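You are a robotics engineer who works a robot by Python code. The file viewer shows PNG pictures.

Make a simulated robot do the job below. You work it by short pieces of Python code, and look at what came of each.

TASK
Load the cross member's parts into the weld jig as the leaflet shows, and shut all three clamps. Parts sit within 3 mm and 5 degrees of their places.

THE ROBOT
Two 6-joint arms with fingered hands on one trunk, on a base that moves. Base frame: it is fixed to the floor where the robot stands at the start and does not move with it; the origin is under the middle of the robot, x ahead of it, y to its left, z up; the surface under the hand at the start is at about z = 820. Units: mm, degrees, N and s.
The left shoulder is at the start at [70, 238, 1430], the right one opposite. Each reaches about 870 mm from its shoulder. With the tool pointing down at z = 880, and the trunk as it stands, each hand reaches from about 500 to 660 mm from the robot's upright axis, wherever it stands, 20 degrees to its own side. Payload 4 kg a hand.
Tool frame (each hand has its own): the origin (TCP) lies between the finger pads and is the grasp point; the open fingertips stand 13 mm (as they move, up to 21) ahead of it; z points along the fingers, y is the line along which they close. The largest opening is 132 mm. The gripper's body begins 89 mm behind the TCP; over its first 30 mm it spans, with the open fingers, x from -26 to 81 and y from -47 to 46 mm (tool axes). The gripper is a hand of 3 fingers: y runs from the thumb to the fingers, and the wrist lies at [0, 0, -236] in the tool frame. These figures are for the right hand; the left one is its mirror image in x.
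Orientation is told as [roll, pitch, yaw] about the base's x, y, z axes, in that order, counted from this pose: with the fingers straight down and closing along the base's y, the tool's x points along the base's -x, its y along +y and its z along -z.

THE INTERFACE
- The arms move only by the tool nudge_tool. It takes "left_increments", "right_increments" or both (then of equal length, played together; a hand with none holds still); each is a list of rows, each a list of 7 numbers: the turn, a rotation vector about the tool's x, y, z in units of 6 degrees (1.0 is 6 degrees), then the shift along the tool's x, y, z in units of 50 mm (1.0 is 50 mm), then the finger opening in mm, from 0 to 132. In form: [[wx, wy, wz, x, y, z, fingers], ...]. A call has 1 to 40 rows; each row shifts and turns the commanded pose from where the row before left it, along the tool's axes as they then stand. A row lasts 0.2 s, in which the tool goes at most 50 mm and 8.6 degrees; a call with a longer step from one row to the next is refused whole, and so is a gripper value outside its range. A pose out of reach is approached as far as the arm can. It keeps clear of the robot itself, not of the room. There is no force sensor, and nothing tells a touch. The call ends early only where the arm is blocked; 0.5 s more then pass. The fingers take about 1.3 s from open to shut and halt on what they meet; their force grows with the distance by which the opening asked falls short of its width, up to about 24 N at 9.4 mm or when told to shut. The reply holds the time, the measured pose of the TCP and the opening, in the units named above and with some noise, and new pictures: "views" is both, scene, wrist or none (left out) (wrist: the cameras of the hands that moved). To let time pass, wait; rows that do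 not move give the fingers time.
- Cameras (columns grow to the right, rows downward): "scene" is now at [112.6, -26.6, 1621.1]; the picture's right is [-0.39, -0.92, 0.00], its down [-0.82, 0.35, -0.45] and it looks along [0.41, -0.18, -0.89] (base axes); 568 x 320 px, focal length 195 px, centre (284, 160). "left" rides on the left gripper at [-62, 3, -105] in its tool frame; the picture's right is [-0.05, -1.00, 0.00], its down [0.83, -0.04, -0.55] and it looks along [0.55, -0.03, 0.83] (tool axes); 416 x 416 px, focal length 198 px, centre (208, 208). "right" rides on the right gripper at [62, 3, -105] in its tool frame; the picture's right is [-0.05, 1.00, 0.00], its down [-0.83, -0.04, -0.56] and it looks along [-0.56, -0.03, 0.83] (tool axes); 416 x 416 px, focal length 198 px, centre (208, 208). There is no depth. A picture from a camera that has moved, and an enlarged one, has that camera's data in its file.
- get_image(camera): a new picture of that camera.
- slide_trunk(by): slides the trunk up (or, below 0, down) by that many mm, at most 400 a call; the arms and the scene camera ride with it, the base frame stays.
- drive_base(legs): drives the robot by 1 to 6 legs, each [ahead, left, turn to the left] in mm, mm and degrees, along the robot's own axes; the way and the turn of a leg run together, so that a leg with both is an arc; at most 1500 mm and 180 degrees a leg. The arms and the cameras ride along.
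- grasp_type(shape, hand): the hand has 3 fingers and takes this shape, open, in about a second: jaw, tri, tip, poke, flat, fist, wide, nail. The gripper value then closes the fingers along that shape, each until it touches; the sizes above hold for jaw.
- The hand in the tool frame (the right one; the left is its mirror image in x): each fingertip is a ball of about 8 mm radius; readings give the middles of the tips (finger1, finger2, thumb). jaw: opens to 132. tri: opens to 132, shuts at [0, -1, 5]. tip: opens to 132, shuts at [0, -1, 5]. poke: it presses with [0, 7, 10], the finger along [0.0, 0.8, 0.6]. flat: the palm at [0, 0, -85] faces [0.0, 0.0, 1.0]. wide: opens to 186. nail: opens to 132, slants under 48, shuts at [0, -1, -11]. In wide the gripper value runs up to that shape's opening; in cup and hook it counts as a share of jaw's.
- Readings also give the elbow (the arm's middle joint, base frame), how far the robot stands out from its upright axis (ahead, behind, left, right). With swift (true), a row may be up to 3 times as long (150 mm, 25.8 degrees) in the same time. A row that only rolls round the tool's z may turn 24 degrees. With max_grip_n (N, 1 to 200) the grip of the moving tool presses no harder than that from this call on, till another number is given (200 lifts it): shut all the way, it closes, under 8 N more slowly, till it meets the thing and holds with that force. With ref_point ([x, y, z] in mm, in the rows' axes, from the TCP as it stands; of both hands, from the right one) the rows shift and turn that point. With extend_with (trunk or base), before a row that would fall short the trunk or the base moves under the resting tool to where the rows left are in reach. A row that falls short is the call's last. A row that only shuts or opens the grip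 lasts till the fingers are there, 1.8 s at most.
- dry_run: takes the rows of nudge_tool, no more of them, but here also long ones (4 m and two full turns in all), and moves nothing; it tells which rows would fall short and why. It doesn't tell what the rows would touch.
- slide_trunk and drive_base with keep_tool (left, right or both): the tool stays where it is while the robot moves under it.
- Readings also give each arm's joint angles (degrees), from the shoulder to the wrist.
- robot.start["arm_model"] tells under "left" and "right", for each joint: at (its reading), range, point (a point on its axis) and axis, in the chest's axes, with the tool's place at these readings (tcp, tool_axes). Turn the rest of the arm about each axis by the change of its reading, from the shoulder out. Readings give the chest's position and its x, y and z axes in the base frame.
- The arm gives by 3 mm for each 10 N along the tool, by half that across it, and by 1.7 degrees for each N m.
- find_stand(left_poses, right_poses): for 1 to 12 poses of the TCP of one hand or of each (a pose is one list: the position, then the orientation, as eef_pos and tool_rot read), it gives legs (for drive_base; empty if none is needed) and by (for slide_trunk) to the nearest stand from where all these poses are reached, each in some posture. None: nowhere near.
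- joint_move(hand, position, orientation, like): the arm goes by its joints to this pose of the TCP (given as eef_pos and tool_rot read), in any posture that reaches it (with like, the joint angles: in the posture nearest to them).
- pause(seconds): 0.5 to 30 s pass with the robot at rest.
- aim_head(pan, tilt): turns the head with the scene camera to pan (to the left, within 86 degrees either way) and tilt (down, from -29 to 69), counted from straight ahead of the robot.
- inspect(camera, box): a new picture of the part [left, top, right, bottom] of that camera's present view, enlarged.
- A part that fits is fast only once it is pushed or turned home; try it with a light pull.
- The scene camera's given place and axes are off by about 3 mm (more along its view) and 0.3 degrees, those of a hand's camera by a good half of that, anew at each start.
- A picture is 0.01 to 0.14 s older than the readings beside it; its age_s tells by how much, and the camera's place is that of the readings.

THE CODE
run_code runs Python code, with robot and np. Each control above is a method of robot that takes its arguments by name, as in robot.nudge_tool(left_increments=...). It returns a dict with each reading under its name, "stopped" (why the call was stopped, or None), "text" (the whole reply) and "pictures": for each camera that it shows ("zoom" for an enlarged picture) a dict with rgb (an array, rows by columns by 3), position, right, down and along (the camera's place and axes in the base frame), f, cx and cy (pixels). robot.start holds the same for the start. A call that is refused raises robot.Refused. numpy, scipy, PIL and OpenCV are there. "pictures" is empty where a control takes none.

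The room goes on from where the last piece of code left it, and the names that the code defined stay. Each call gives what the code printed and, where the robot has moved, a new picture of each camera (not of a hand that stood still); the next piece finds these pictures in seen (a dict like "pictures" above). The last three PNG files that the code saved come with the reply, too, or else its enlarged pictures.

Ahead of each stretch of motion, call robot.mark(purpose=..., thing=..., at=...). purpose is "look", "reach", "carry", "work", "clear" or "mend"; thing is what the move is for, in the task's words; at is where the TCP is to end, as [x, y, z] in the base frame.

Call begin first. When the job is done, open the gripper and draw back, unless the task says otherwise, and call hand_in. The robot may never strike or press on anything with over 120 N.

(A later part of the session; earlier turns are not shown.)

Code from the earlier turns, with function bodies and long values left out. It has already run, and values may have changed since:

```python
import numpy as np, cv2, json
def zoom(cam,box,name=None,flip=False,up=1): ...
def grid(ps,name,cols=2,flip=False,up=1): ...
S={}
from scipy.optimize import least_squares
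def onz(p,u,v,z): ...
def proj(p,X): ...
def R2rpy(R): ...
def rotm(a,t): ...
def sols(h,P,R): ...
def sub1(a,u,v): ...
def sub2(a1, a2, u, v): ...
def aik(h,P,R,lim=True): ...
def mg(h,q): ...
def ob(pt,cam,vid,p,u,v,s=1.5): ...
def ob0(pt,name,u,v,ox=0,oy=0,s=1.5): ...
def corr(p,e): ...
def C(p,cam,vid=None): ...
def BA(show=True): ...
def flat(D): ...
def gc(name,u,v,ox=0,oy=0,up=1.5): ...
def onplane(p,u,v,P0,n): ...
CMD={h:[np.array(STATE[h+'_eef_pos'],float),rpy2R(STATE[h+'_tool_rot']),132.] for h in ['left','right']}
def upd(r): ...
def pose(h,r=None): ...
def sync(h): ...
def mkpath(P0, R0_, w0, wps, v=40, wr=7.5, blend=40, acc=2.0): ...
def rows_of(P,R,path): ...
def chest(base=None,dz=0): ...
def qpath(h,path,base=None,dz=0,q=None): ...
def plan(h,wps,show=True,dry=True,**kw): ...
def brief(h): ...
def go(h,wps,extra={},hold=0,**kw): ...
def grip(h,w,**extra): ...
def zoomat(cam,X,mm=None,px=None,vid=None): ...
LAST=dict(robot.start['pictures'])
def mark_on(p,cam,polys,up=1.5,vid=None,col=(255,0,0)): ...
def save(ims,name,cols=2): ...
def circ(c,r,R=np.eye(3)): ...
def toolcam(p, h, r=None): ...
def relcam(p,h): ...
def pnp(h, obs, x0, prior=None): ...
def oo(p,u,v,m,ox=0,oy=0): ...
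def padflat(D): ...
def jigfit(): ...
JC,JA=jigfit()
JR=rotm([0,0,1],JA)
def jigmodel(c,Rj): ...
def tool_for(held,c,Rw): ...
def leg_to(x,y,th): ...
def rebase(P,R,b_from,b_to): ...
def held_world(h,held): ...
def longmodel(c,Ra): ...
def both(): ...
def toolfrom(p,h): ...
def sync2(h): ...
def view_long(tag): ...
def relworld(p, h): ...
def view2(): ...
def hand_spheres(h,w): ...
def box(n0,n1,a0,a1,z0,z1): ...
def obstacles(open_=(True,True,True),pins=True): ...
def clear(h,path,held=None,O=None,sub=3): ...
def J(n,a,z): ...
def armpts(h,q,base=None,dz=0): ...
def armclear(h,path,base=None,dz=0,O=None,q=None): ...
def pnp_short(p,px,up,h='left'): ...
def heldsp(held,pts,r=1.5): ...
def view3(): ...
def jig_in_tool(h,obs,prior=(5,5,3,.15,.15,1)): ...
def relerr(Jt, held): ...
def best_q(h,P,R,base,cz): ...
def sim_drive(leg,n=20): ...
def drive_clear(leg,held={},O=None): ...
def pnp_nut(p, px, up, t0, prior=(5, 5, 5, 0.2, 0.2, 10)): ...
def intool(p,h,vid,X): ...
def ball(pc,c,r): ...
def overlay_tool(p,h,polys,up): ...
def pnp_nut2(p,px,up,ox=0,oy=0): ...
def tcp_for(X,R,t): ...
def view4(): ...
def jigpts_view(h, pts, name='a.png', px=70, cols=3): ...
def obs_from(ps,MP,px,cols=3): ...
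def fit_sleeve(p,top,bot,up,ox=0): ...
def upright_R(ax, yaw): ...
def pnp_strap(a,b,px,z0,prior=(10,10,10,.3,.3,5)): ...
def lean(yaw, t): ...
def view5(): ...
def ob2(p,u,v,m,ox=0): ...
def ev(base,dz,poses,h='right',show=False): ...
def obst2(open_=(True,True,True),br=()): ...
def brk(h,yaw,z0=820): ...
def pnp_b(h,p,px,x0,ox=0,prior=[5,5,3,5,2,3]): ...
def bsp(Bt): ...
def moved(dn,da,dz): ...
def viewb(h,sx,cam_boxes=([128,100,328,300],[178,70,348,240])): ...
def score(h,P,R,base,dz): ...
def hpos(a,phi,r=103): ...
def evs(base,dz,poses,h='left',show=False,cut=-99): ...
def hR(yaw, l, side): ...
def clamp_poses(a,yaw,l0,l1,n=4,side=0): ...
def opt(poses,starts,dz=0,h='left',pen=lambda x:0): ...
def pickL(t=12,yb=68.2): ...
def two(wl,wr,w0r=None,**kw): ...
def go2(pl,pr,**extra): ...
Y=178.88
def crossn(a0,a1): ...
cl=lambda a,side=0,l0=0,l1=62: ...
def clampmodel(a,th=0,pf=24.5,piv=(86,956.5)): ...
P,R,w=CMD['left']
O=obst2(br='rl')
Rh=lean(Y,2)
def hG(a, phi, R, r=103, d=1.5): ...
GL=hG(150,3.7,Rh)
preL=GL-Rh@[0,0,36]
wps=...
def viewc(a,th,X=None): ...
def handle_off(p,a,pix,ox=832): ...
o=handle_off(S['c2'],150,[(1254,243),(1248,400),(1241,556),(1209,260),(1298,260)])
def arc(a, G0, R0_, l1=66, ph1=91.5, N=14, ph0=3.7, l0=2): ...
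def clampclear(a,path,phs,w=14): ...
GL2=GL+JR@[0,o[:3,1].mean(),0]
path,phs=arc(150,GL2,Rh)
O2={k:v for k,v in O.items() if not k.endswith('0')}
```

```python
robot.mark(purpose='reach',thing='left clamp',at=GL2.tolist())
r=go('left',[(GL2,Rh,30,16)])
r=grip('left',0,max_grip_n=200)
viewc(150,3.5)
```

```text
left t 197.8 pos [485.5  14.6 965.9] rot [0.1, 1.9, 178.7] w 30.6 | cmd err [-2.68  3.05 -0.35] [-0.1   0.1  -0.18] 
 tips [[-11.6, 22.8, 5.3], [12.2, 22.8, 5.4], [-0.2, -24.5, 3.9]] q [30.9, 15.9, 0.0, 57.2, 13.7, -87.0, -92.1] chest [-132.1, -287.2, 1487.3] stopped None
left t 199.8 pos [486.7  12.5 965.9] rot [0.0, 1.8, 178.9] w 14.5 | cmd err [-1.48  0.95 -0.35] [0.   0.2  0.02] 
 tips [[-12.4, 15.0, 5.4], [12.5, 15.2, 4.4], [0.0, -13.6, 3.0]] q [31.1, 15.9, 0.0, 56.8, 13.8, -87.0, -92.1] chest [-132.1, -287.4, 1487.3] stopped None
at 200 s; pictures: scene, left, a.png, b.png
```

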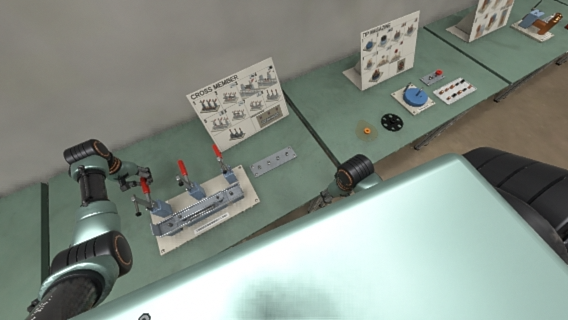

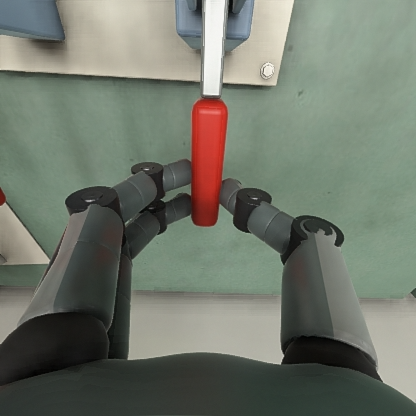

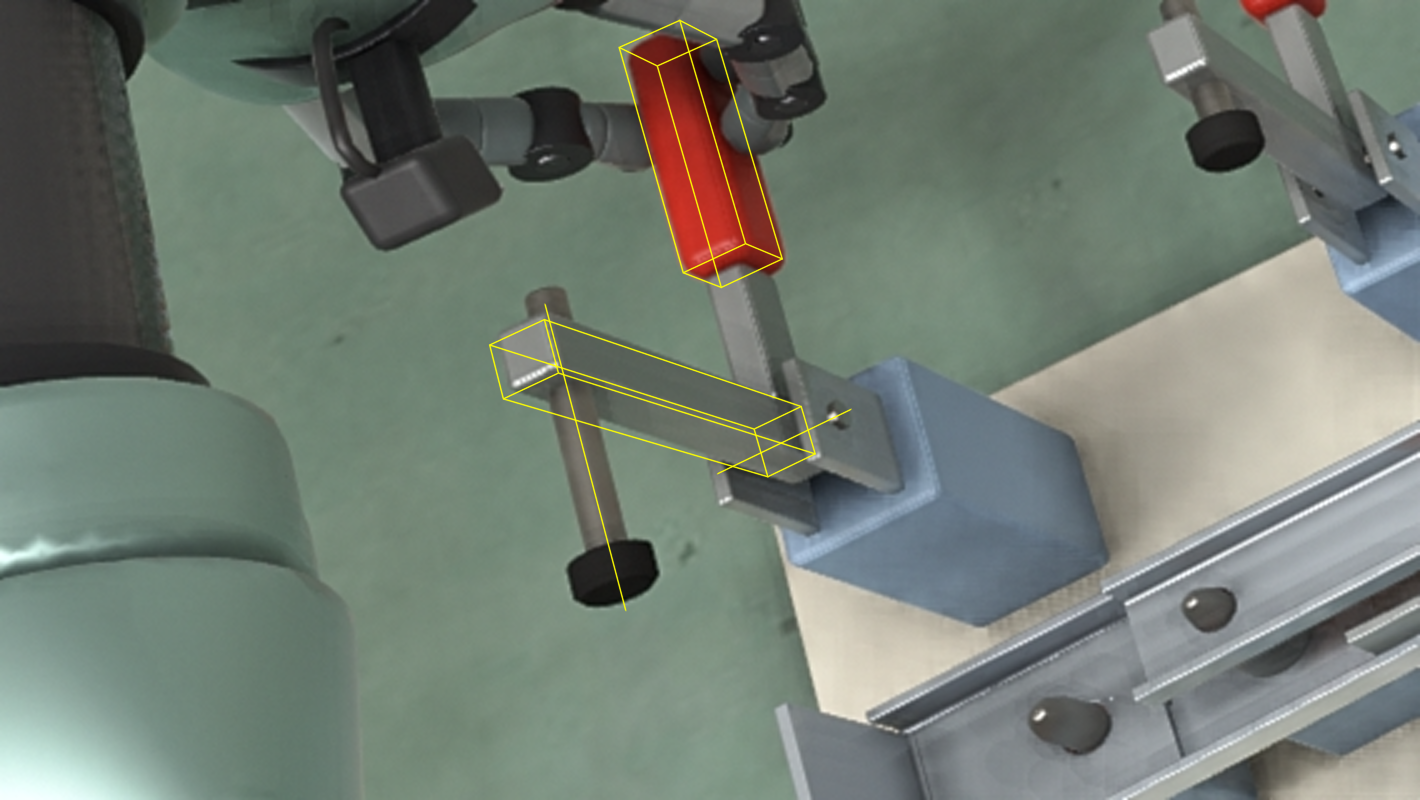

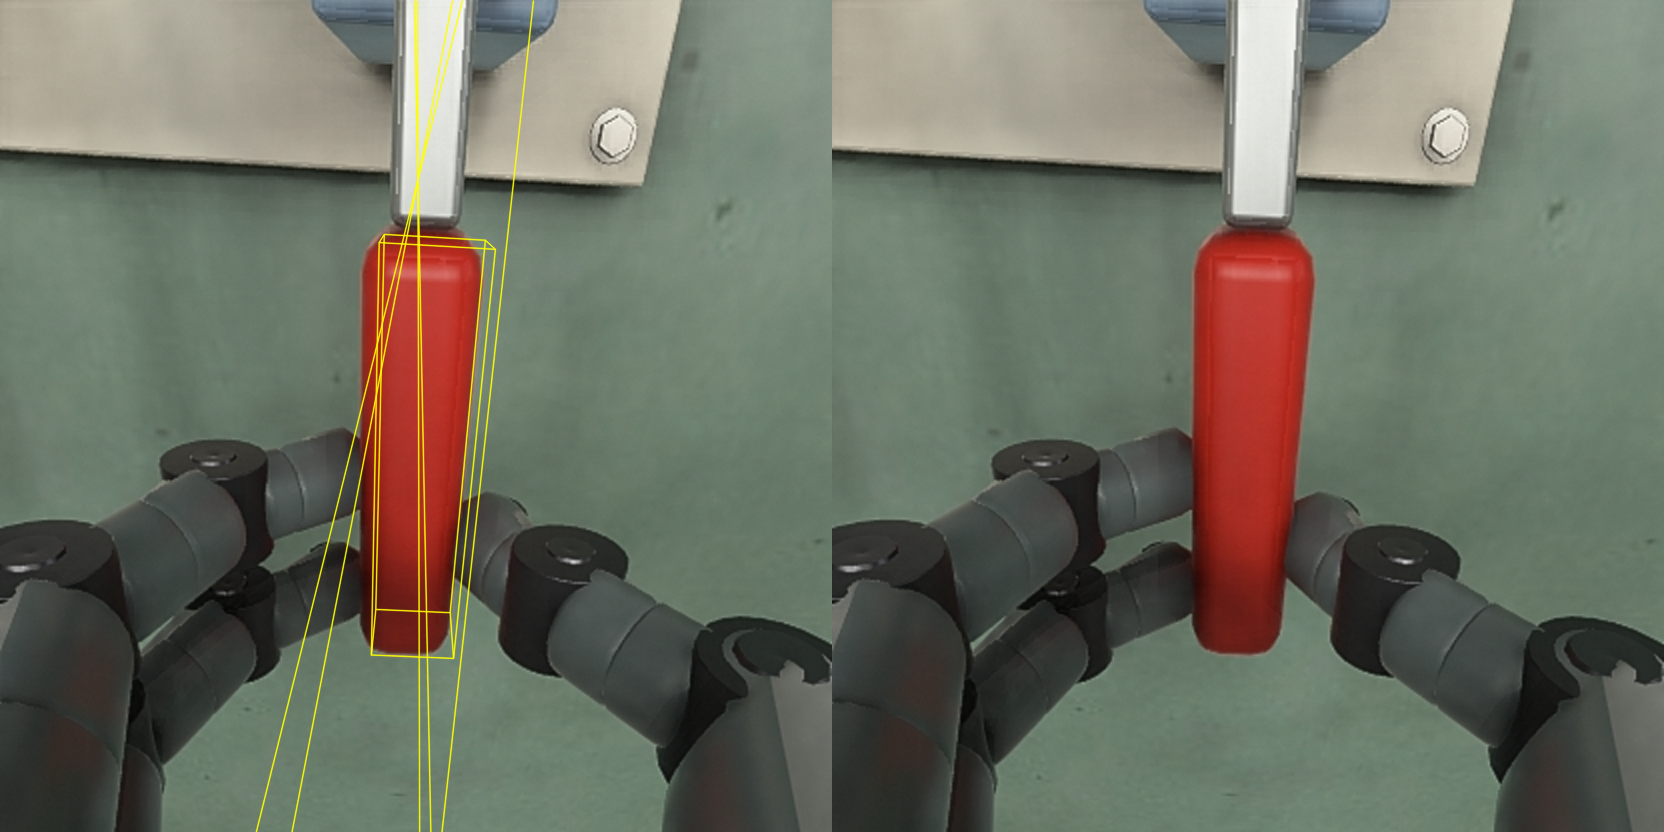

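```python
def runpath(h,path,**extra):
    r=upd(robot.nudge_tool(**{h+'_increments':rows_of(*CMD[h][:2],path)},**extra));CMD[h]=list(path[-1]);brief(h)
    if r['stopped']: print(r['text'])
    return r
path,phs=arc(150,CMD['left'][0],CMD['left'][1],ph1=91.0)
print(robot.dry_run(left_increments=rows_of(*CMD['left'][:2],path))['text'])
robot.mark(purpose='work',thing='left clamp',at=path[-1][0].tolist())
r=runpath('left',path)
viewc(150,90,J(45,150,975))
```

```text
every row is in reach
left fingertips at the last pose, as now bent (base frame): [[379.0, -1.0, 1048.0], [389.0, -1.0, 1070.0], [382.0, 28.0, 1060.0]]
left t 202.9 pos [ 379.2   14.1 1060.6] rot [0.7, 66.3, 179.4] w 14.2 | cmd err [-1.77  0.46 -0.78] [-0.29 -0.3  -0.12] 
 tips [[-12.6, 13.5, 6.8], [11.4, 14.6, 4.6], [0.0, -13.6, 3.0]] q [-31.5, 29.1, 0.0, 115.2, -23.3, -23.2, -36.3] chest [-133.6, -285.3, 1487.0] stopped None
at 203 s; pictures: scene, left, a.png, b.png
```

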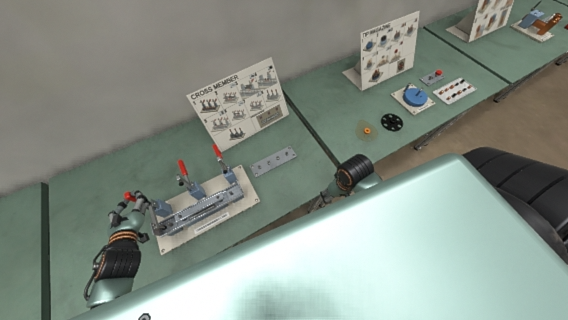

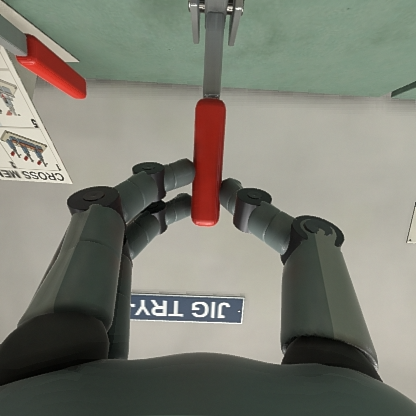

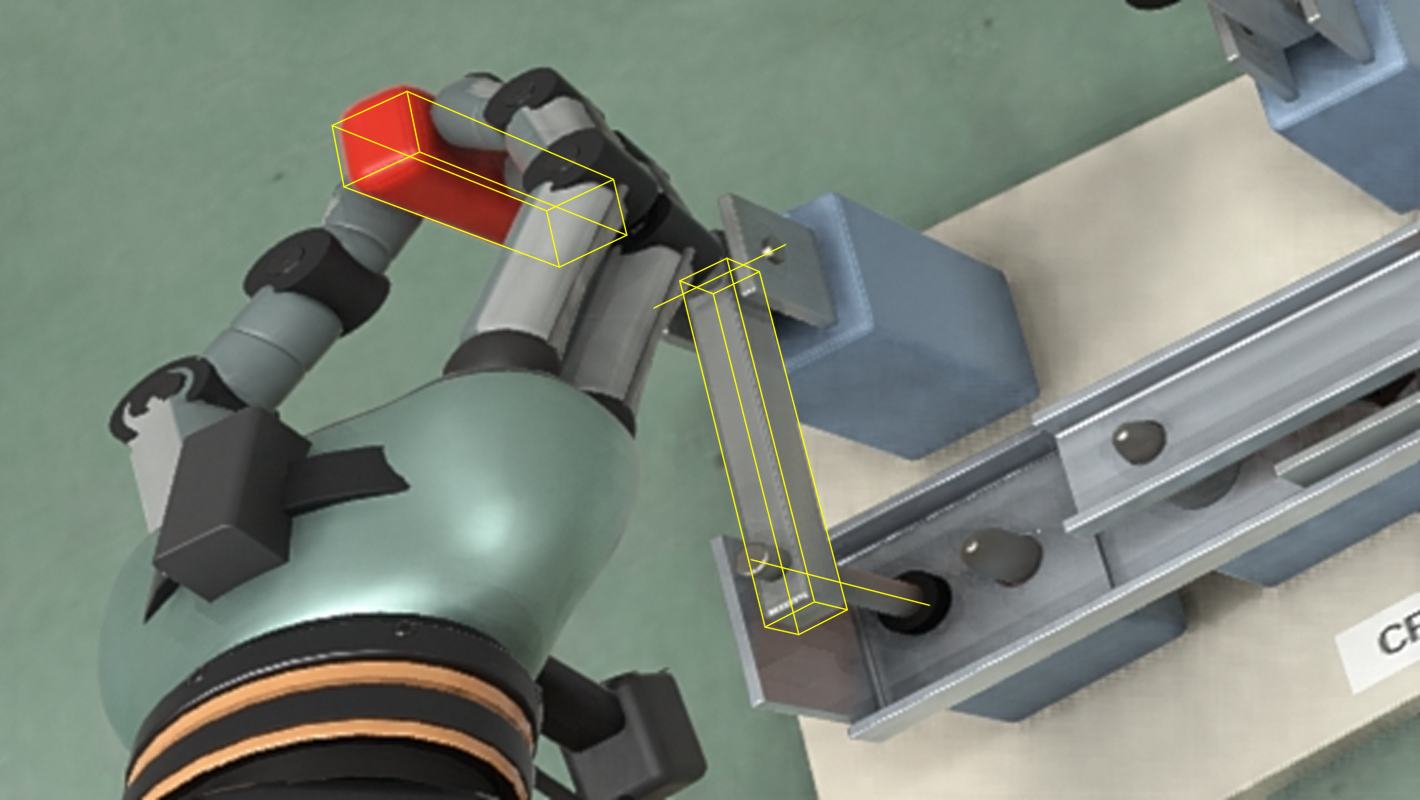

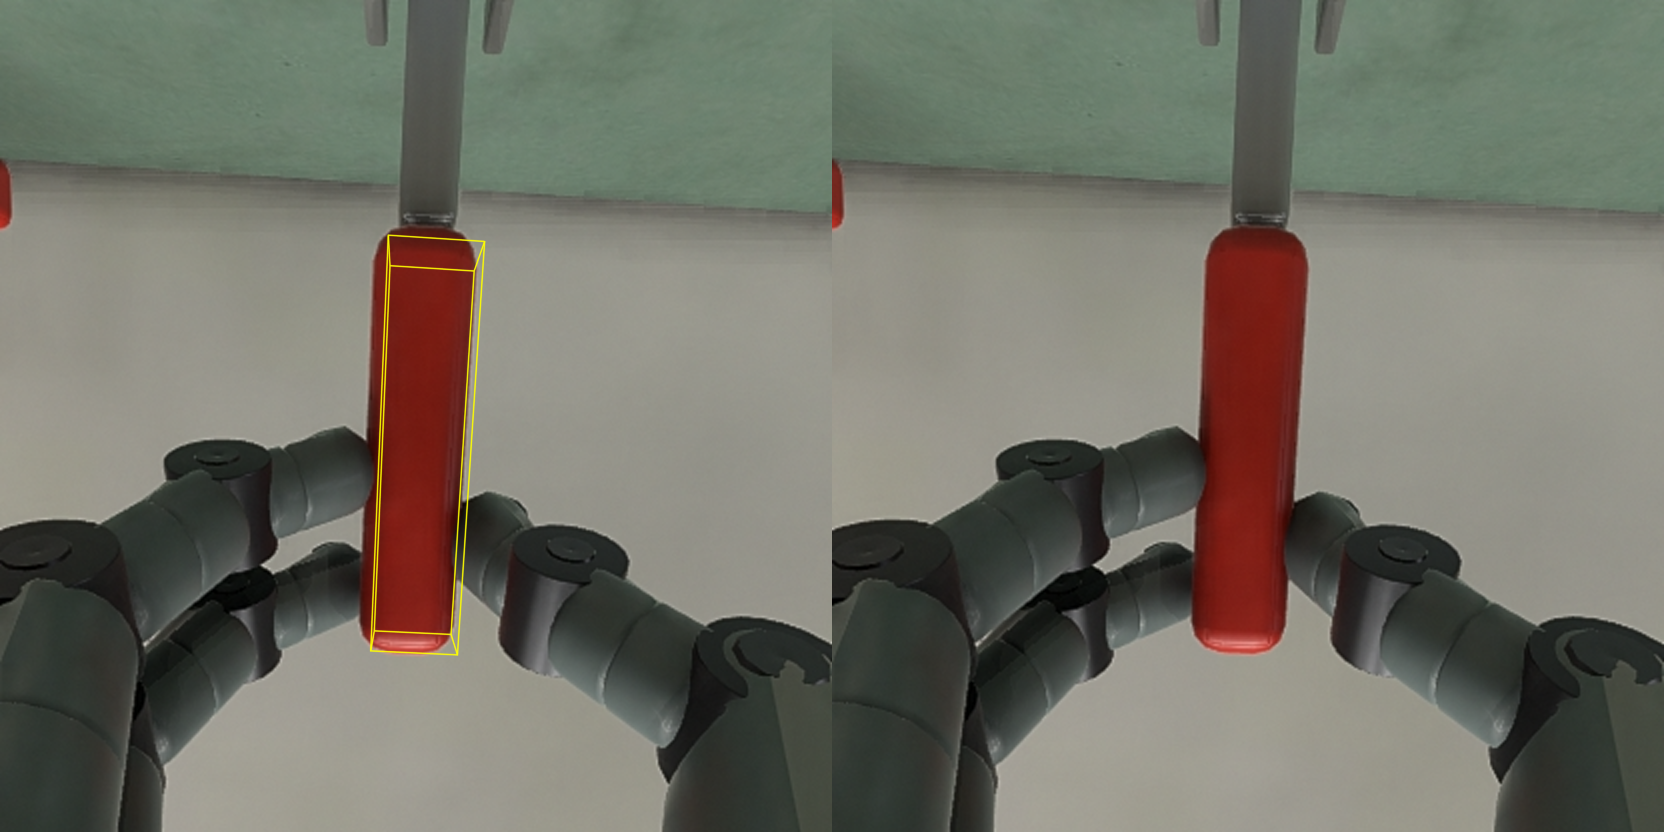

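```python
def redtop(p,thr=60):
    im=p['rgb'].astype(float);m=(im[...,0]-np.maximum(im[...,1],im[...,2]))>thr;return m
def shot(a):
    LAST['scene']=robot.get_image(camera='scene')['pictures']['scene']
    return zoomat('scene',J(45,a,985),mm=100)
b4=shot(150)
P,R,w=CMD['left'];piv=J(86,150,956.5);pad0=P+R@[0,-0.5,4.6]
path=[(piv+rotm(JR[:,1],-d)@(pad0-piv)-R@[0,-0.5,4.6],R,0) for d in (1.3,2.5)]
robot.mark(purpose='work',thing='left clamp',at=path[-1][0].tolist())
r=runpath('left',path)
af=shot(150)
grid([b4,af],'a.png',cols=1,up=2.5)
def shift(a,b,box):
    x0,y0,x1,y1=box;g=lambda p:cv2.cvtColor(p['rgb'],cv2.COLOR_RGB2GRAY).astype(np.float32)[y0:y1,x0:x1]
    W=np.eye(2,3,dtype=np.float32);cc,W=cv2.findTransformECC(g(a),g(b),W,cv2.MOTION_TRANSLATION);return W[:,2].round(2),round(cc,3)
print(b4['rgb'].shape,b4['cx'],af['cx'],b4['cy'],af['cy'])
```

```text
left t 203.6 pos [ 377.8   13.8 1060.7] rot [0.7, 66.1, 179.7] w 14.1 | cmd err [ 1.32  0.07 -0.57] [-0.29 -0.1   0.18] 
 tips [[-12.6, 13.5, 6.8], [12.1, 15.5, 5.3], [0.0, -13.6, 3.0]] q [-32.1, 29.5, 0.0, 115.6, -24.0, -23.2, -35.1] chest [-131.1, -285.8, 1486.5] stopped None
(320, 568, 3) 1098.2 1098.4 -157.6 -159.4
at 204 s; pictures: scene, a.png
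```

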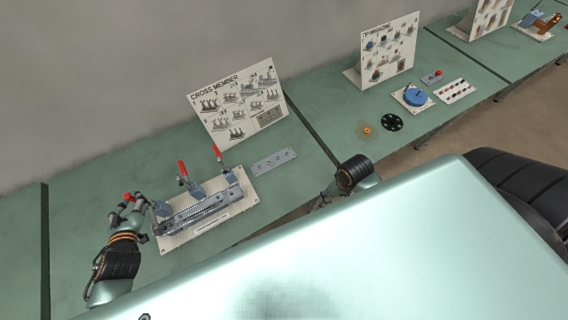

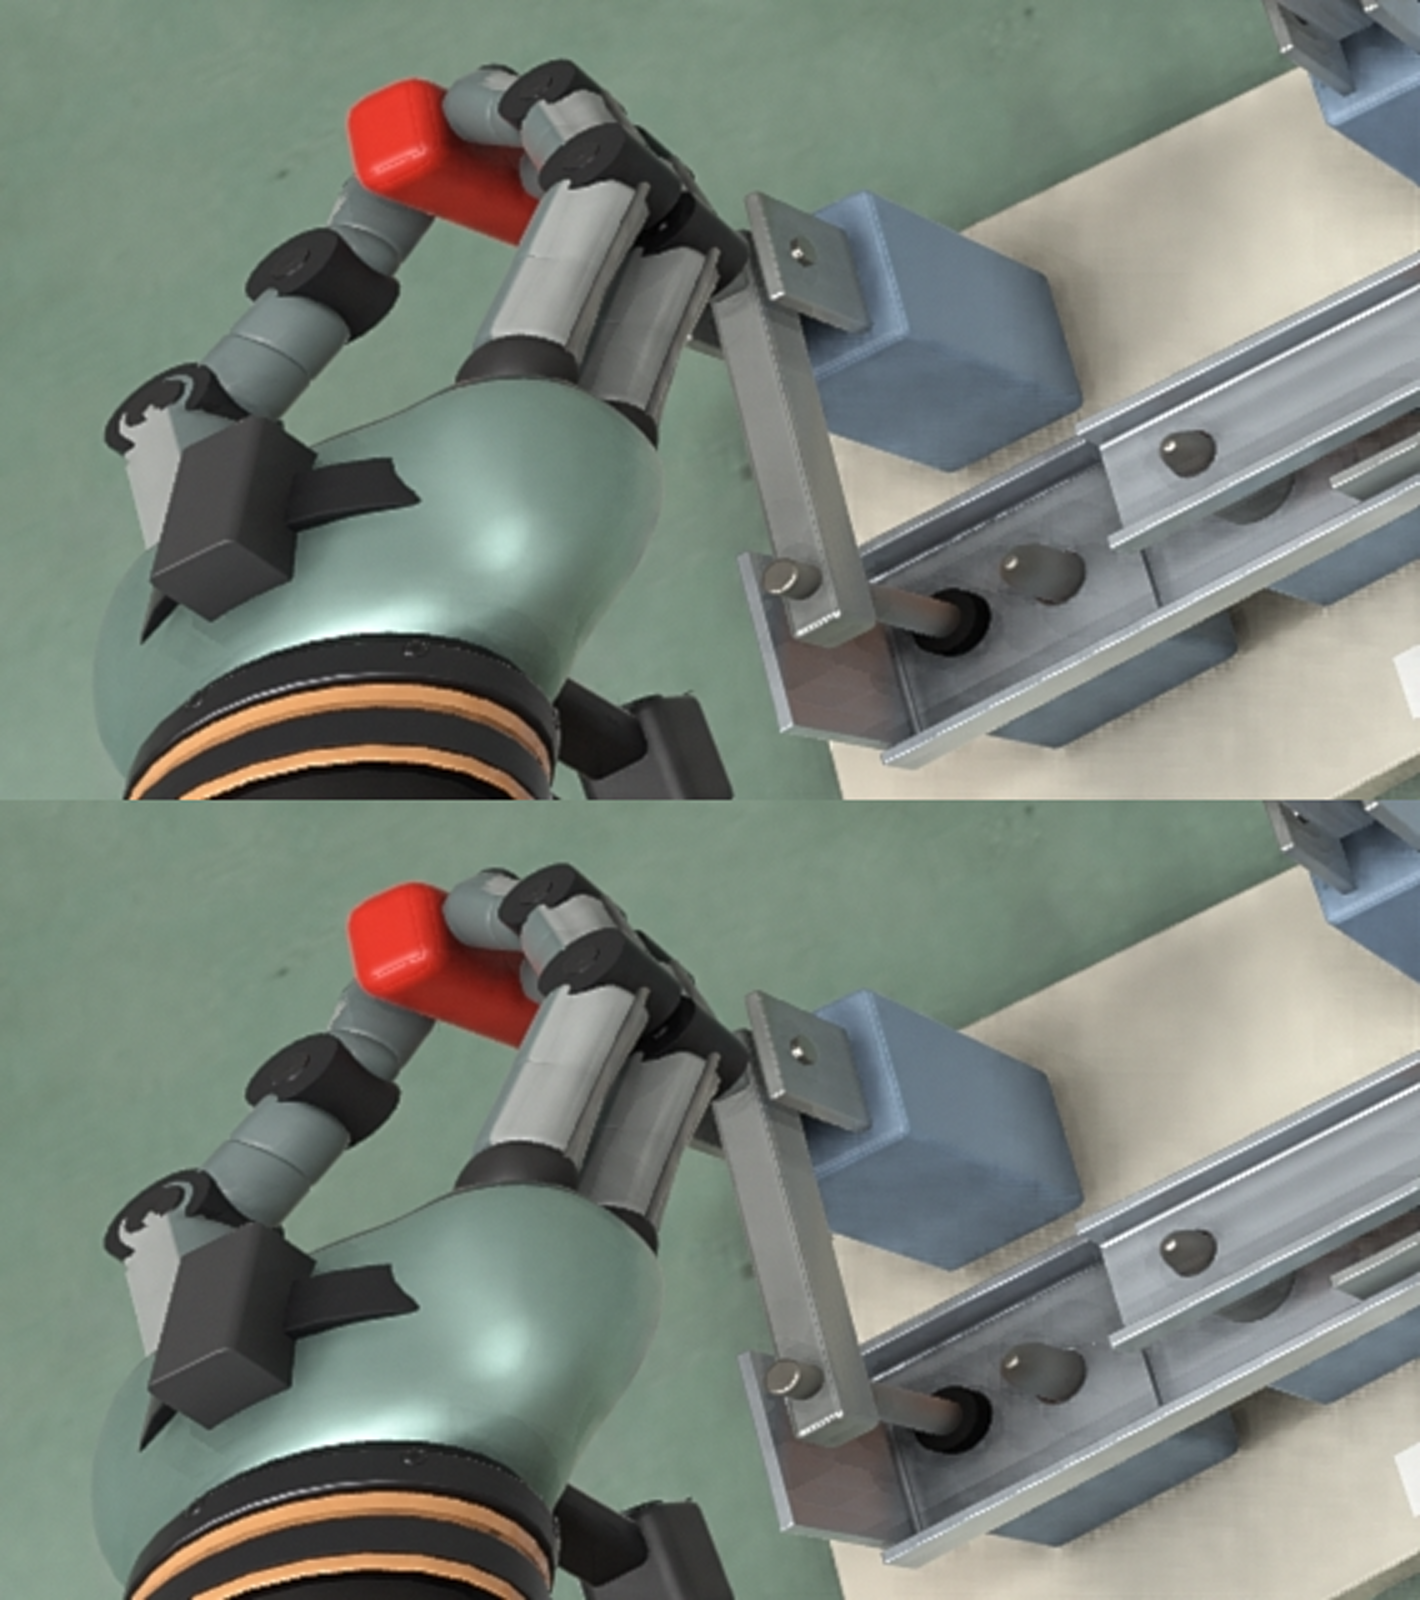

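```python
print('handle',shift(b4,af,(130,25,185,85)),'post',shift(b4,af,(330,70,440,190)),'arm end',shift(b4,af,(303,215,352,262)),'pad',shift(b4,af,(362,232,402,266)),'pin',shift(b4,af,(398,212,440,245)))
def avg(cam,X,mm,n=4):
    ps=[zoomat(cam,X,mm=mm) for i in range(n)];p=dict(ps[0]);p['rgb']=np.mean([q['rgb'] for q in ps],0).astype(np.uint8)
    for k in ('position','right','down','along'): p[k]=np.mean([q[k] for q in ps],0)
    return p
pa=avg('scene',J(20,140,940),60);S['pa']=pa
def circ(c,r,n=40): t=np.linspace(0,2*np.pi,n);return np.array(c)+np.c_[r*np.cos(t),r*np.sin(t),0*t]
u,v=proj(C(pa,'scene'),J(30,150,945));print(u,v)
x0,y0=int(u)-90,int(v)-90
im=mark_on(pa,'scene',[circ(J(0,150,895.7),9),circ(J(0,125,895.7),6.5),np.array([J(-12,145,963.5),J(80,145,963.5)]),np.array([J(-12,145,949.5),J(80,145,949.5)])],up=4.5,col=(255,255,0))
raw=cv2.resize(pa['rgb'],None,fx=4.5,fy=4.5,interpolation=cv2.INTER_CUBIC)
cr=lambda i:i[int(y0*4.5):int((y0+180)*4.5),int(x0*4.5):int((x0+180)*4.5)]
save([cr(im),cr(raw)],'a.png',2);print(x0,y0)
```

```text
handle (array([0.25, 1.46], dtype=float32), 0.994) post (array([ 0.15, -0.62], dtype=float32), 0.99) arm end (array([0.75, 0.01], dtype=float32), 0.988) pad (array([ 0.6 , -0.95], dtype=float32), 0.998) pin (array([ 0.33, -0.45], dtype=float32), 0.873)
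259.1092044076961 152.2741821507215
169 62
at 204 s; pictures: a.png
```

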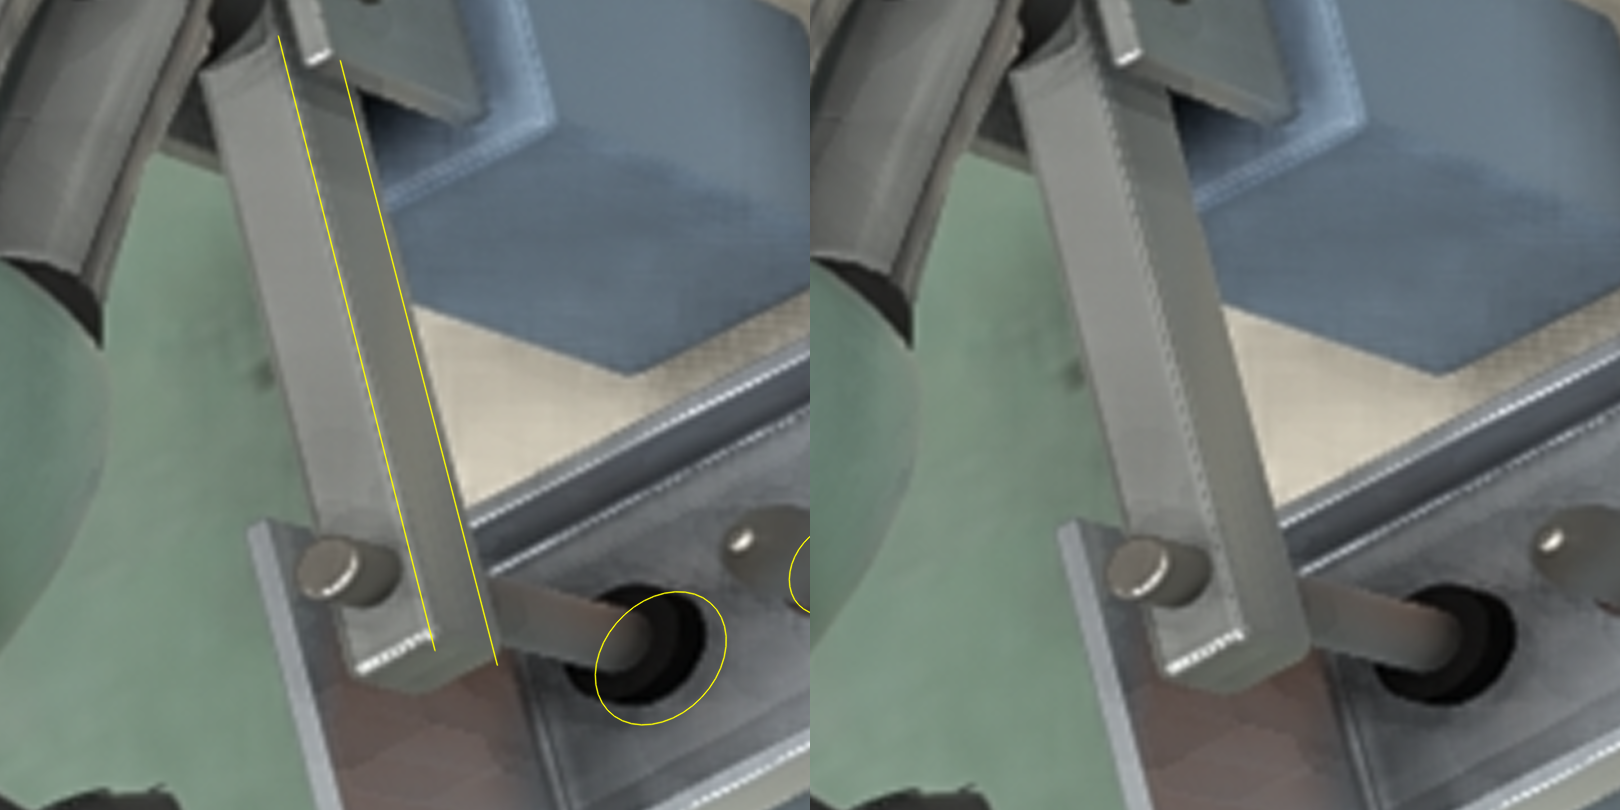

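```python
from scipy.ndimage import map_coordinates,gaussian_filter
def edgefit(p,A,B,hw=3.0,n=40,show=False):
    A=np.array(A,float);B=np.array(B,float);d=(B-A)/np.linalg.norm(B-A);nn=np.array([-d[1],d[0]])
    im=p['rgb'].astype(float);ts=np.linspace(0,1,n);ss=np.arange(-hw,hw+.01,.1);off=[];wt=[]
    for t in ts:
        X=A+(B-A)*t+ss[:,None]*nn-0.5
        g=np.stack([map_coordinates(im[...,c],[X[:,1],X[:,0]],order=3) for c in range(3)],1)
        g=np.linalg.norm(np.gradient(g,axis=0),axis=1);k=g.argmax();m=(np.abs(ss-ss[k])<1.3);w=np.maximum(g[m]-g[k]*.5,0);off.append((ss[m]*w).sum()/w.sum());wt.append(g[k])
    off=np.array(off);f=least_squares(lambda x:(x[0]+x[1]*ts-off),[0,0],loss='soft_l1',f_scale=.15)
    if show: print(np.round(off,1))
    return A+f.x[0]*nn,B+(f.x[0]+f.x[1])*nn,np.std(f.fun)
def slope(p,cam,A,B,a,**k):
    A,B,sd=edgefit(p,A,B,**k);pc=C(p,cam)
    X=[(onplane(pc,*uv,J(0,a,0),JR[:,1])-[JC[0],JC[1],0])@JR for uv in (A,B)];d=X[1]-X[0]
    print('ends',np.round(X[0],1),np.round(X[1],1),'angle',round(np.degrees(np.arctan2(d[2],d[0])),2),'sd',round(sd,2))
f=lambda u,v:(u/4.5+169,v/4.5+62)
slope(pa,'scene',f(228,175),f(316,510),155,show=True)
slope(pa,'scene',f(362,105),f(468,510),145,show=True)
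# base plate's left edge as a level reference
pb=avg('scene',J(-40,170,830),60);grid([pb],'a.png',cols=1,up=2.5)
grid([S['s2']],'b.png',cols=1,up=2.5)
```

```text
[-0.9 -0.9 -0.8 -0.9 -0.7 -0.8 -0.7 -0.8 -0.6 -0.8 -0.6 -0.7 -0.5 -0.7 -0.5 -0.7 -0.4 -0.7 -0.4 -0.6 -0.4 -0.6 -0.4  1.5 -0.4 -0.4 -0.3 -0.2 -0.3
 -0.4 -0.3 -0.2 -0.3 -0.2 -0.3 -0.1 -0.2 -0.  -0.2  0. ]
ends [ 64.4 155.  962.7] [ 14.1 155.  962.4] angle -179.64 sd 0.31
[ 0.4  0.2  0.6  0.4  0.6  0.5  0.3  0.6 -0.5  0.9 -0.3  0.7  0.5  0.3  0.3  0.5  0.2  0.6  0.3 -0.3  0.6  0.8  0.8  0.6  0.8  0.7  0.8  0.8  0.6
  0.8  0.6  0.7  0.7  0.6  0.8  0.7  0.8  0.8  0.5  0.8]
ends [ 73.4 145.  947.2] [ 11.  145.  947.6] angle 179.64 sd 0.27
at 204 s; pictures: a.png, b.png
```

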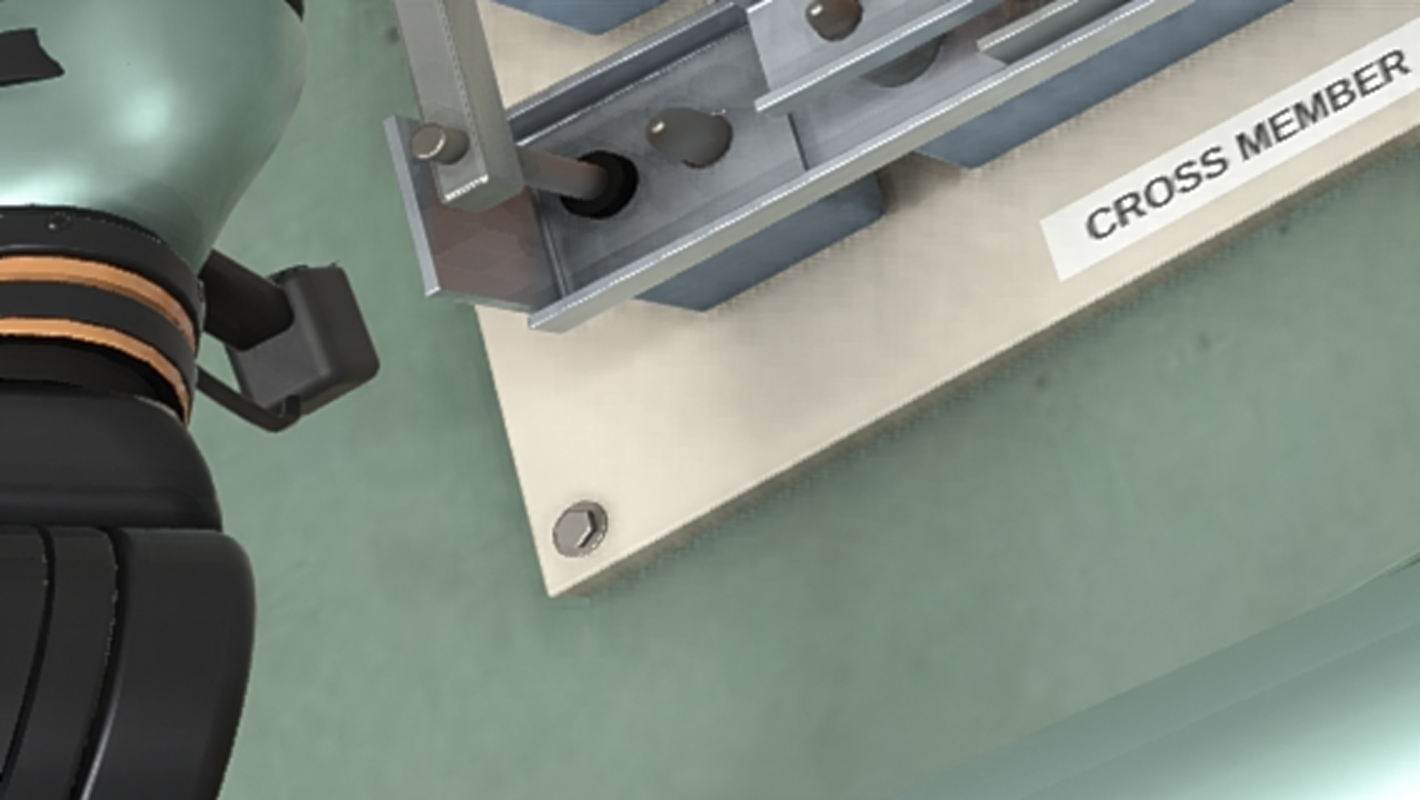

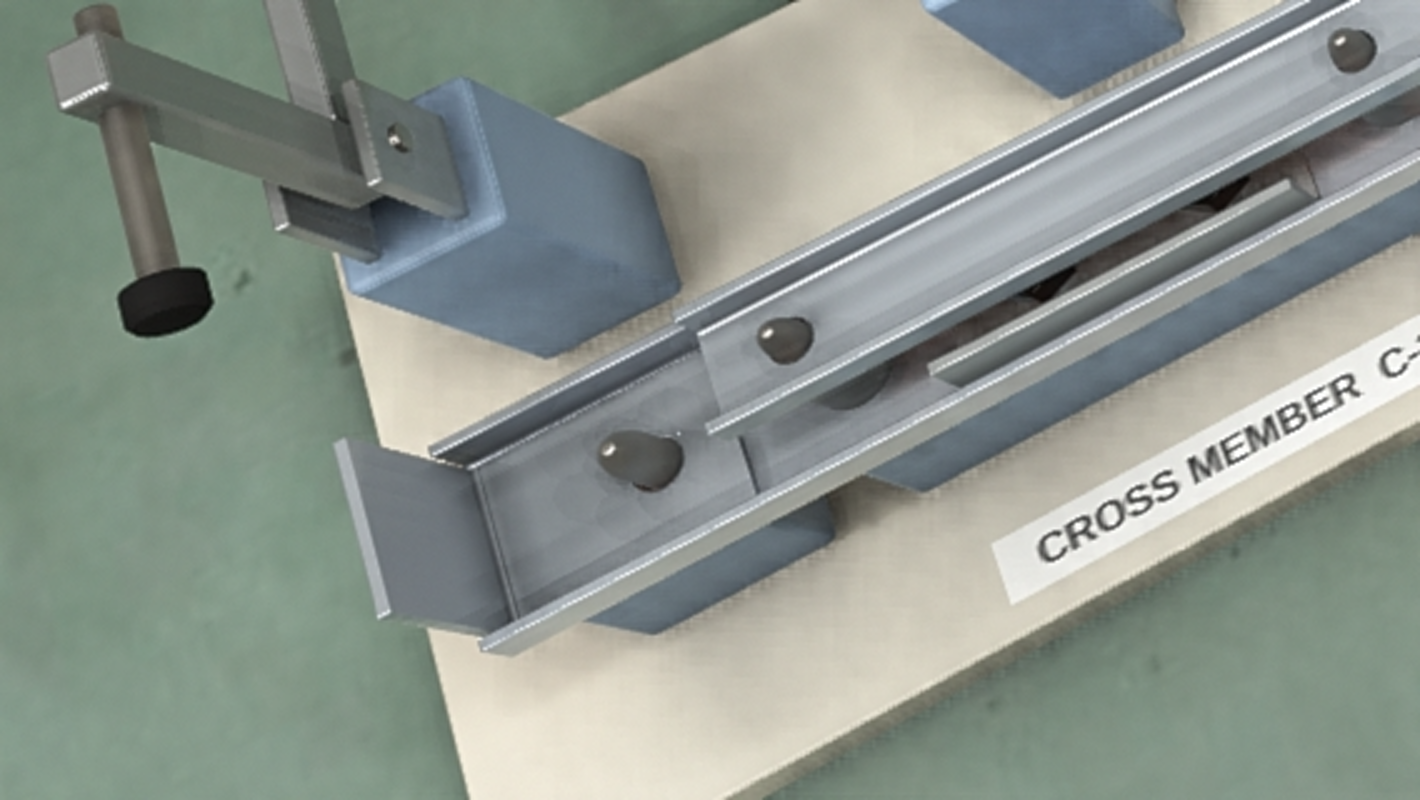

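```python
slope(pb,'scene',(483/2.5,330/2.5),(546/2.5,580/2.5),175)
from scipy.spatial import ConvexHull
def padfit(p,box,a,th,x0,thr,fix=None,name='a.png',skip=None):
    x0_,y0_,x1,y1=box;U=8
    g=cv2.resize(p['rgb'][y0_:y1,x0_:x1].astype(np.float32).mean(2),None,fx=U,fy=U,interpolation=cv2.INTER_CUBIC)
    m=(g<thr).astype(np.uint8);cs=max(cv2.findContours(m,cv2.RETR_EXTERNAL,cv2.CHAIN_APPROX_NONE)[0],key=len)[:,0]
    h=cv2.convexHull(cs);d=np.array([cv2.pointPolygonTest(h,(float(u),float(v)),True) for u,v in cs]);pts=(cs[d<3][::3]+.5)/U+[x0_,y0_]
    pc=C(p,'scene');t=np.linspace(0,2*np.pi,90,endpoint=False)
    def sil(x):
        n,z,r,tk=x;ax=JR@[np.cos(np.radians(th)),0,np.sin(np.radians(th))];e1=JR[:,1];e2=np.cross(ax,e1)
        c=J(n,a,z)+r*(np.cos(t)[:,None]*e1+np.sin(t)[:,None]*e2);uv=proj(pc,np.vstack([c,c+ax*tk]));return uv
    def res(x):
        H=ConvexHull(sil(x)).equations;return (pts@H[:,:2].T+H[:,2]).max(1)
    s=least_squares(lambda x:np.r_[res(x),(x[2:]-fix)*10] if fix is not None else res(x),x0,loss='soft_l1',f_scale=.3);print(np.round(s.x,2),np.std(res(s.x)).round(2))
    im=cv2.resize(p['rgb'][y0_:y1,x0_:x1],None,fx=U,fy=U,interpolation=cv2.INTER_CUBIC)
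    for u,v in (sil(s.x)-[x0_,y0_])*U: cv2.circle(im,(int(u),int(v)),1,(255,255,0),-1)
    for u,v in (pts-[x0_,y0_])*U: cv2.circle(im,(int(u),int(v)),1,(255,0,0),-1)
    return s.x,im
xo,i1=padfit(S['s2'],(38,95,98,145),150,3.5,[20,1037,8,8],72)
xs,i2=padfit(pb,(215,50,265,100),150,90,[0,896,8,8],62,fix=xo[2:])
save([i1,i2],'a.png',2)
pc=C(pb,'scene');print('pin apex',(onz(pc,654/2.5,127/2.5,919.5)-JC)@JR,'corner',(onz(pc,531/2.5,325/2.5,907.7)-JC)@JR)
ro=np.hypot(xo[0]-86,xo[1]-956.5);rs=np.hypot(xs[0]-86,xs[1]-956.5);print(ro,rs,np.degrees(np.arctan2(xs[1]-956.5,xs[0]-86)-np.arctan2(xo[1]-956.5,xo[0]-86))%360)
```

```text
ends [-26.3 175.  920.3] [-89.1 175.  919.8] angle -179.62 sd 0.1
[  24.7  1038.62    7.74    8.07] 0.4
[ -1.76 904.4    9.97   8.07] 1.76
pin apex [  0.93 126.51  29.78] corner [-26.31 170.23  17.98]
102.47369794888417 102.06077735829723 83.95762501742036
at 204 s; pictures: a.png
```

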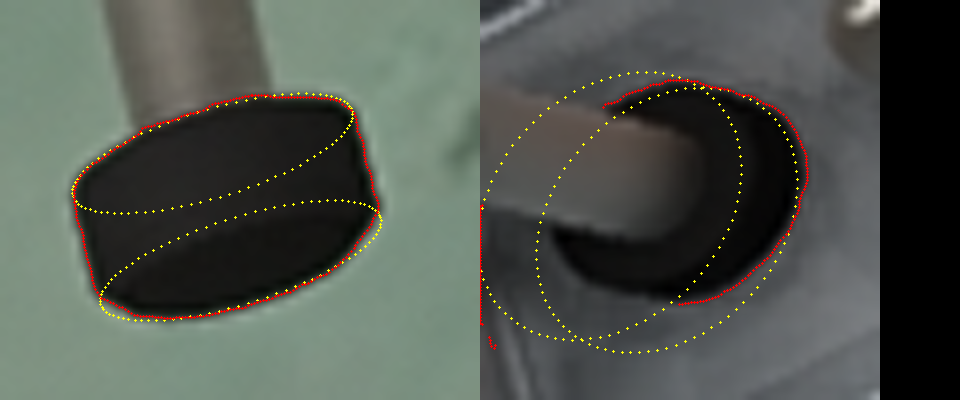

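```python
for thr in (40,46,50):
    xs,i2=padfit(pb,(221,54,261,94),150,90,[0,896,8,8],thr,fix=np.array([7.8,8.0]))
    print(np.hypot(xs[0]-86,xs[1]-956.5),np.degrees(np.arctan2(xs[1]-956.5,xs[0]-86)-np.arctan2(xo[1]-956.5,xo[0]-86))%360)
save([i2],'a.png',1)
```

```text
[  0.94 898.14   7.69   7.77] 0.2
103.15622537156203 87.71505712518763
[  0.91 898.19   7.77   7.97] 0.4
103.15167307976921 87.68508365060563
[  0.89 898.3    7.84   7.99] 0.46
103.11178071174925 87.62681256077241
at 204 s; pictures: a.png
```

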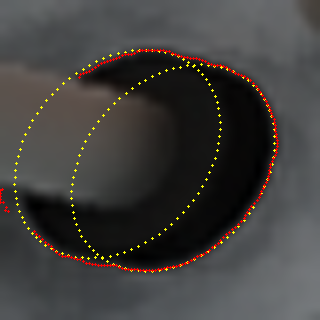

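```python
def obst3(open_):
    O=obst2(open_,br='rl')
    for i,a in enumerate((150,0,-150)):
        if not open_[i]: O['handle%d'%i]=box(77,95,a-9,a+9,950,1082)
    return O
O=obst3((False,True,True))
P,R,w=CMD['left']
GM=hG(0,3.0,Rh);preM=GM-Rh@[0,0,36]
wps=[(J(72,150,1104),lean(Y,58),46,20),(J(92,90,1106),lean(Y,38),46,34),(J(170,18,1062),lean(Y,8),44,36),(preM+[-2,0,12],Rh,44,28),(preM,Rh,44,20)]
CMD['left'][2]=44
path,rows=plan('left',wps);clear('left',path,O=O);armclear('left',path,O=O);CMD['left'][2]=0
for side in (0,6,10):
    Rm_=hR(Y,2,side);pa_,phs=arc(0,hG(0,3.0,Rm_),Rm_,ph1=92.5,ph0=3.0)
    print(side,[np.round(q).astype(int).tolist() for q in qpath('left',pa_,q=[33,3,0,55,10,-85,-86])[::3]+qpath('left',pa_,q=[33,3,0,55,10,-85,-86])[-1:]])
```

```text
[ 376.   14. 1066.] [ -0.  65. 179.] 44 ([-32.0, 30.0, 0.0, 117.0, -21.0, -26.0, -38.0], 27)
[ 374.   14. 1079.] [ -0.  63. 179.] 45 ([-32.0, 34.0, 0.0, 121.0, -15.0, -31.0, -40.0], 23)
[ 373.   11. 1096.] [ -0.  59. 179.] 46 ([-32.0, 39.0, 0.0, 125.0, -7.0, -39.0, -42.0], 19)
[ 376.   -2. 1104.] [ -0.  53. 179.] 46 ([-27.0, 37.0, 0.0, 128.0, 3.0, -50.0, -51.0], 16)
[ 383.  -23. 1105.] [ -0.  46. 179.] 46 ([-19.0, 30.0, 0.0, 128.0, 9.0, -64.0, -63.0], 16)
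[ 392.  -43. 1103.] [ -0.  39. 179.] 46 ([-10.0, 21.0, 0.0, 126.0, 10.0, -77.0, -71.0], 18)
[ 407.  -62. 1096.] [ -0.  31. 179.] 46 ([-1.0, 13.0, 0.0, 120.0, 8.0, -88.0, -77.0], 24)
[ 425.  -80. 1086.] [ -0.  24. 179.] 45 ([7.0, 8.0, 0.0, 111.0, 5.0, -95.0, -81.0], 20)
[ 444.  -97. 1075.] [ -0.  17. 179.] 45 ([15.0, 4.0, 0.0, 101.0, 2.0, -100.0, -83.0], 15)
[ 460. -114. 1063.] [ -0.  11. 179.] 44 ([23.0, 2.0, 0.0, 90.0, 0.0, -102.0, -84.0], 13)
[ 472. -126. 1044.] [ -0.   6. 179.] 44 ([28.0, 0.0, 0.0, 79.0, -1.0, -101.0, -83.0], 14)
[ 479. -134. 1021.] [ -0.   3. 179.] 44 ([31.0, -1.0, 0.0, 70.0, -1.0, -98.0, -83.0], 17)
[ 483. -138. 1006.] [ -0.   2. 179.] 44 ([33.0, -1.0, 0.0, 64.0, -1.0, -95.0, -83.0], 20)
[ 484. -138. 1001.] [ -0.   2. 179.] 44 ([33.0, -1.0, 0.0, 63.0, -1.0, -94.0, -83.0], 21)
every row is in reach
left fingertips at the last pose, as now bent (base frame): [[471.0, -152.0, 995.0], [495.0, -153.0, 996.0], [483.0, -124.0, 998.0]]
clear [('handle0', (11.5, 4)), ('handle1', (21.0, 13)), ('spin1', (30.2, 8)), ('arm1', (30.7, 7)), ('pad1', (50.2, 7)), ('arm0', (67.1, 0))]
arm [('arm1', (120.8, 13)), ('pad1', (124.7, 13)), ('spin1', (128.9, 13))] last q [ 33.  -1.   0.  63.  -1. -94. -83.] elbow [ 162.34  -91.61 1234.35]
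0 [[31, -1, 0, 60, -1, -87, -83], [17, -3, 0, 86, -5, -83, -83], [0, -6, 0, 106, -10, -69, -85], [-16, -11, 0, 116, -13, -45, -87], [-25, -12, 0, 116, -14, -26, -87], [-26, -12, 0, 116, -15, -23, -86]]
6 [[31, 2, 0, 60, 7, -87, -84], [16, 1, 0, 87, 5, -83, -84], [0, -1, 0, 107, 1, -69, -85], [-17, -4, 0, 116, -1, -46, -89], [-25, -5, 0, 117, -1, -27, -92], [-26, -6, 0, 116, 0, -24, -93]]
10 [[30, 4, 0, 60, 13, -86, -86], [16, 4, 0, 86, 11, -82, -85], [0, 3, 0, 106, 9, -68, -86], [-17, 1, 0, 116, 7, -45, -90], [-25, -1, 0, 117, 8, -27, -95], [-26, -1, 0, 116, 9, -24, -97]]
at 204 s; pictures: scene
```

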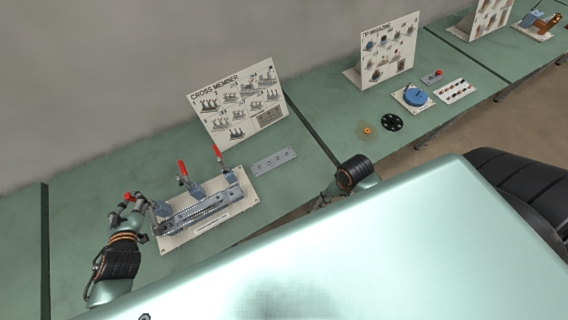

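```python
RM=hR(Y,2,8)
GM=hG(0,3.0,RM);preM=GM-RM@[0,0,36]
wps=[(J(72,150,1106),lean(Y,58),46,20),(J(92,90,1107),hR(Y,38,3),46,34),(J(170,24,1062),hR(Y,8,7),44,36),(preM-RM@[0,0,12],RM,44,28),(preM,RM,44,20)]
CMD['left'][2]=44
path,rows=plan('left',wps,show=False);clear('left',path,O=O);CMD['left'][2]=0
robot.mark(purpose='clear',thing='left clamp',at=J(72,150,1106).tolist())
r=grip('left',44)
af2=shot(150)
print('handle',shift(af,af2,(135,28,172,80)),'post',shift(af,af2,(330,70,440,190)),'arm end',shift(af,af2,(303,215,352,262)))
grid([af2],'c.png',cols=1,up=2.5)
```

```text
every row is in reach
left fingertips at the last pose, as now bent (base frame): [[471.0, -147.0, 996.0], [495.0, -148.0, 998.0], [483.0, -119.0, 996.0]]
clear [('handle0', (12.0, 5)), ('handle1', (20.9, 13)), ('spin1', (33.0, 8)), ('arm1', (33.2, 8)), ('pad1', (52.4, 7)), ('arm0', (67.1, 0))]
left t 205.7 pos [ 373.5   14.6 1060.9] rot [0.4, 66.0, 179.6] w 44.7 | cmd err [-2.98  0.87 -0.37] [-0.16  0.    0.35] 
 tips [[-12.1, 29.6, 5.3], [11.9, 29.9, 5.1], [-0.1, -31.2, 4.1]] q [-32.3, 29.5, 0.0, 115.8, -24.1, -23.5, -35.1] chest [-134.9, -285.8, 1486.6] stopped None
handle (array([ 0.78, -0.42], dtype=float32), 0.866) post (array([-0.01,  0.59], dtype=float32), 0.993) arm end (array([-0.2 , -0.03], dtype=float32), 0.98)
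at 206 s; pictures: scene, left, c.png
```

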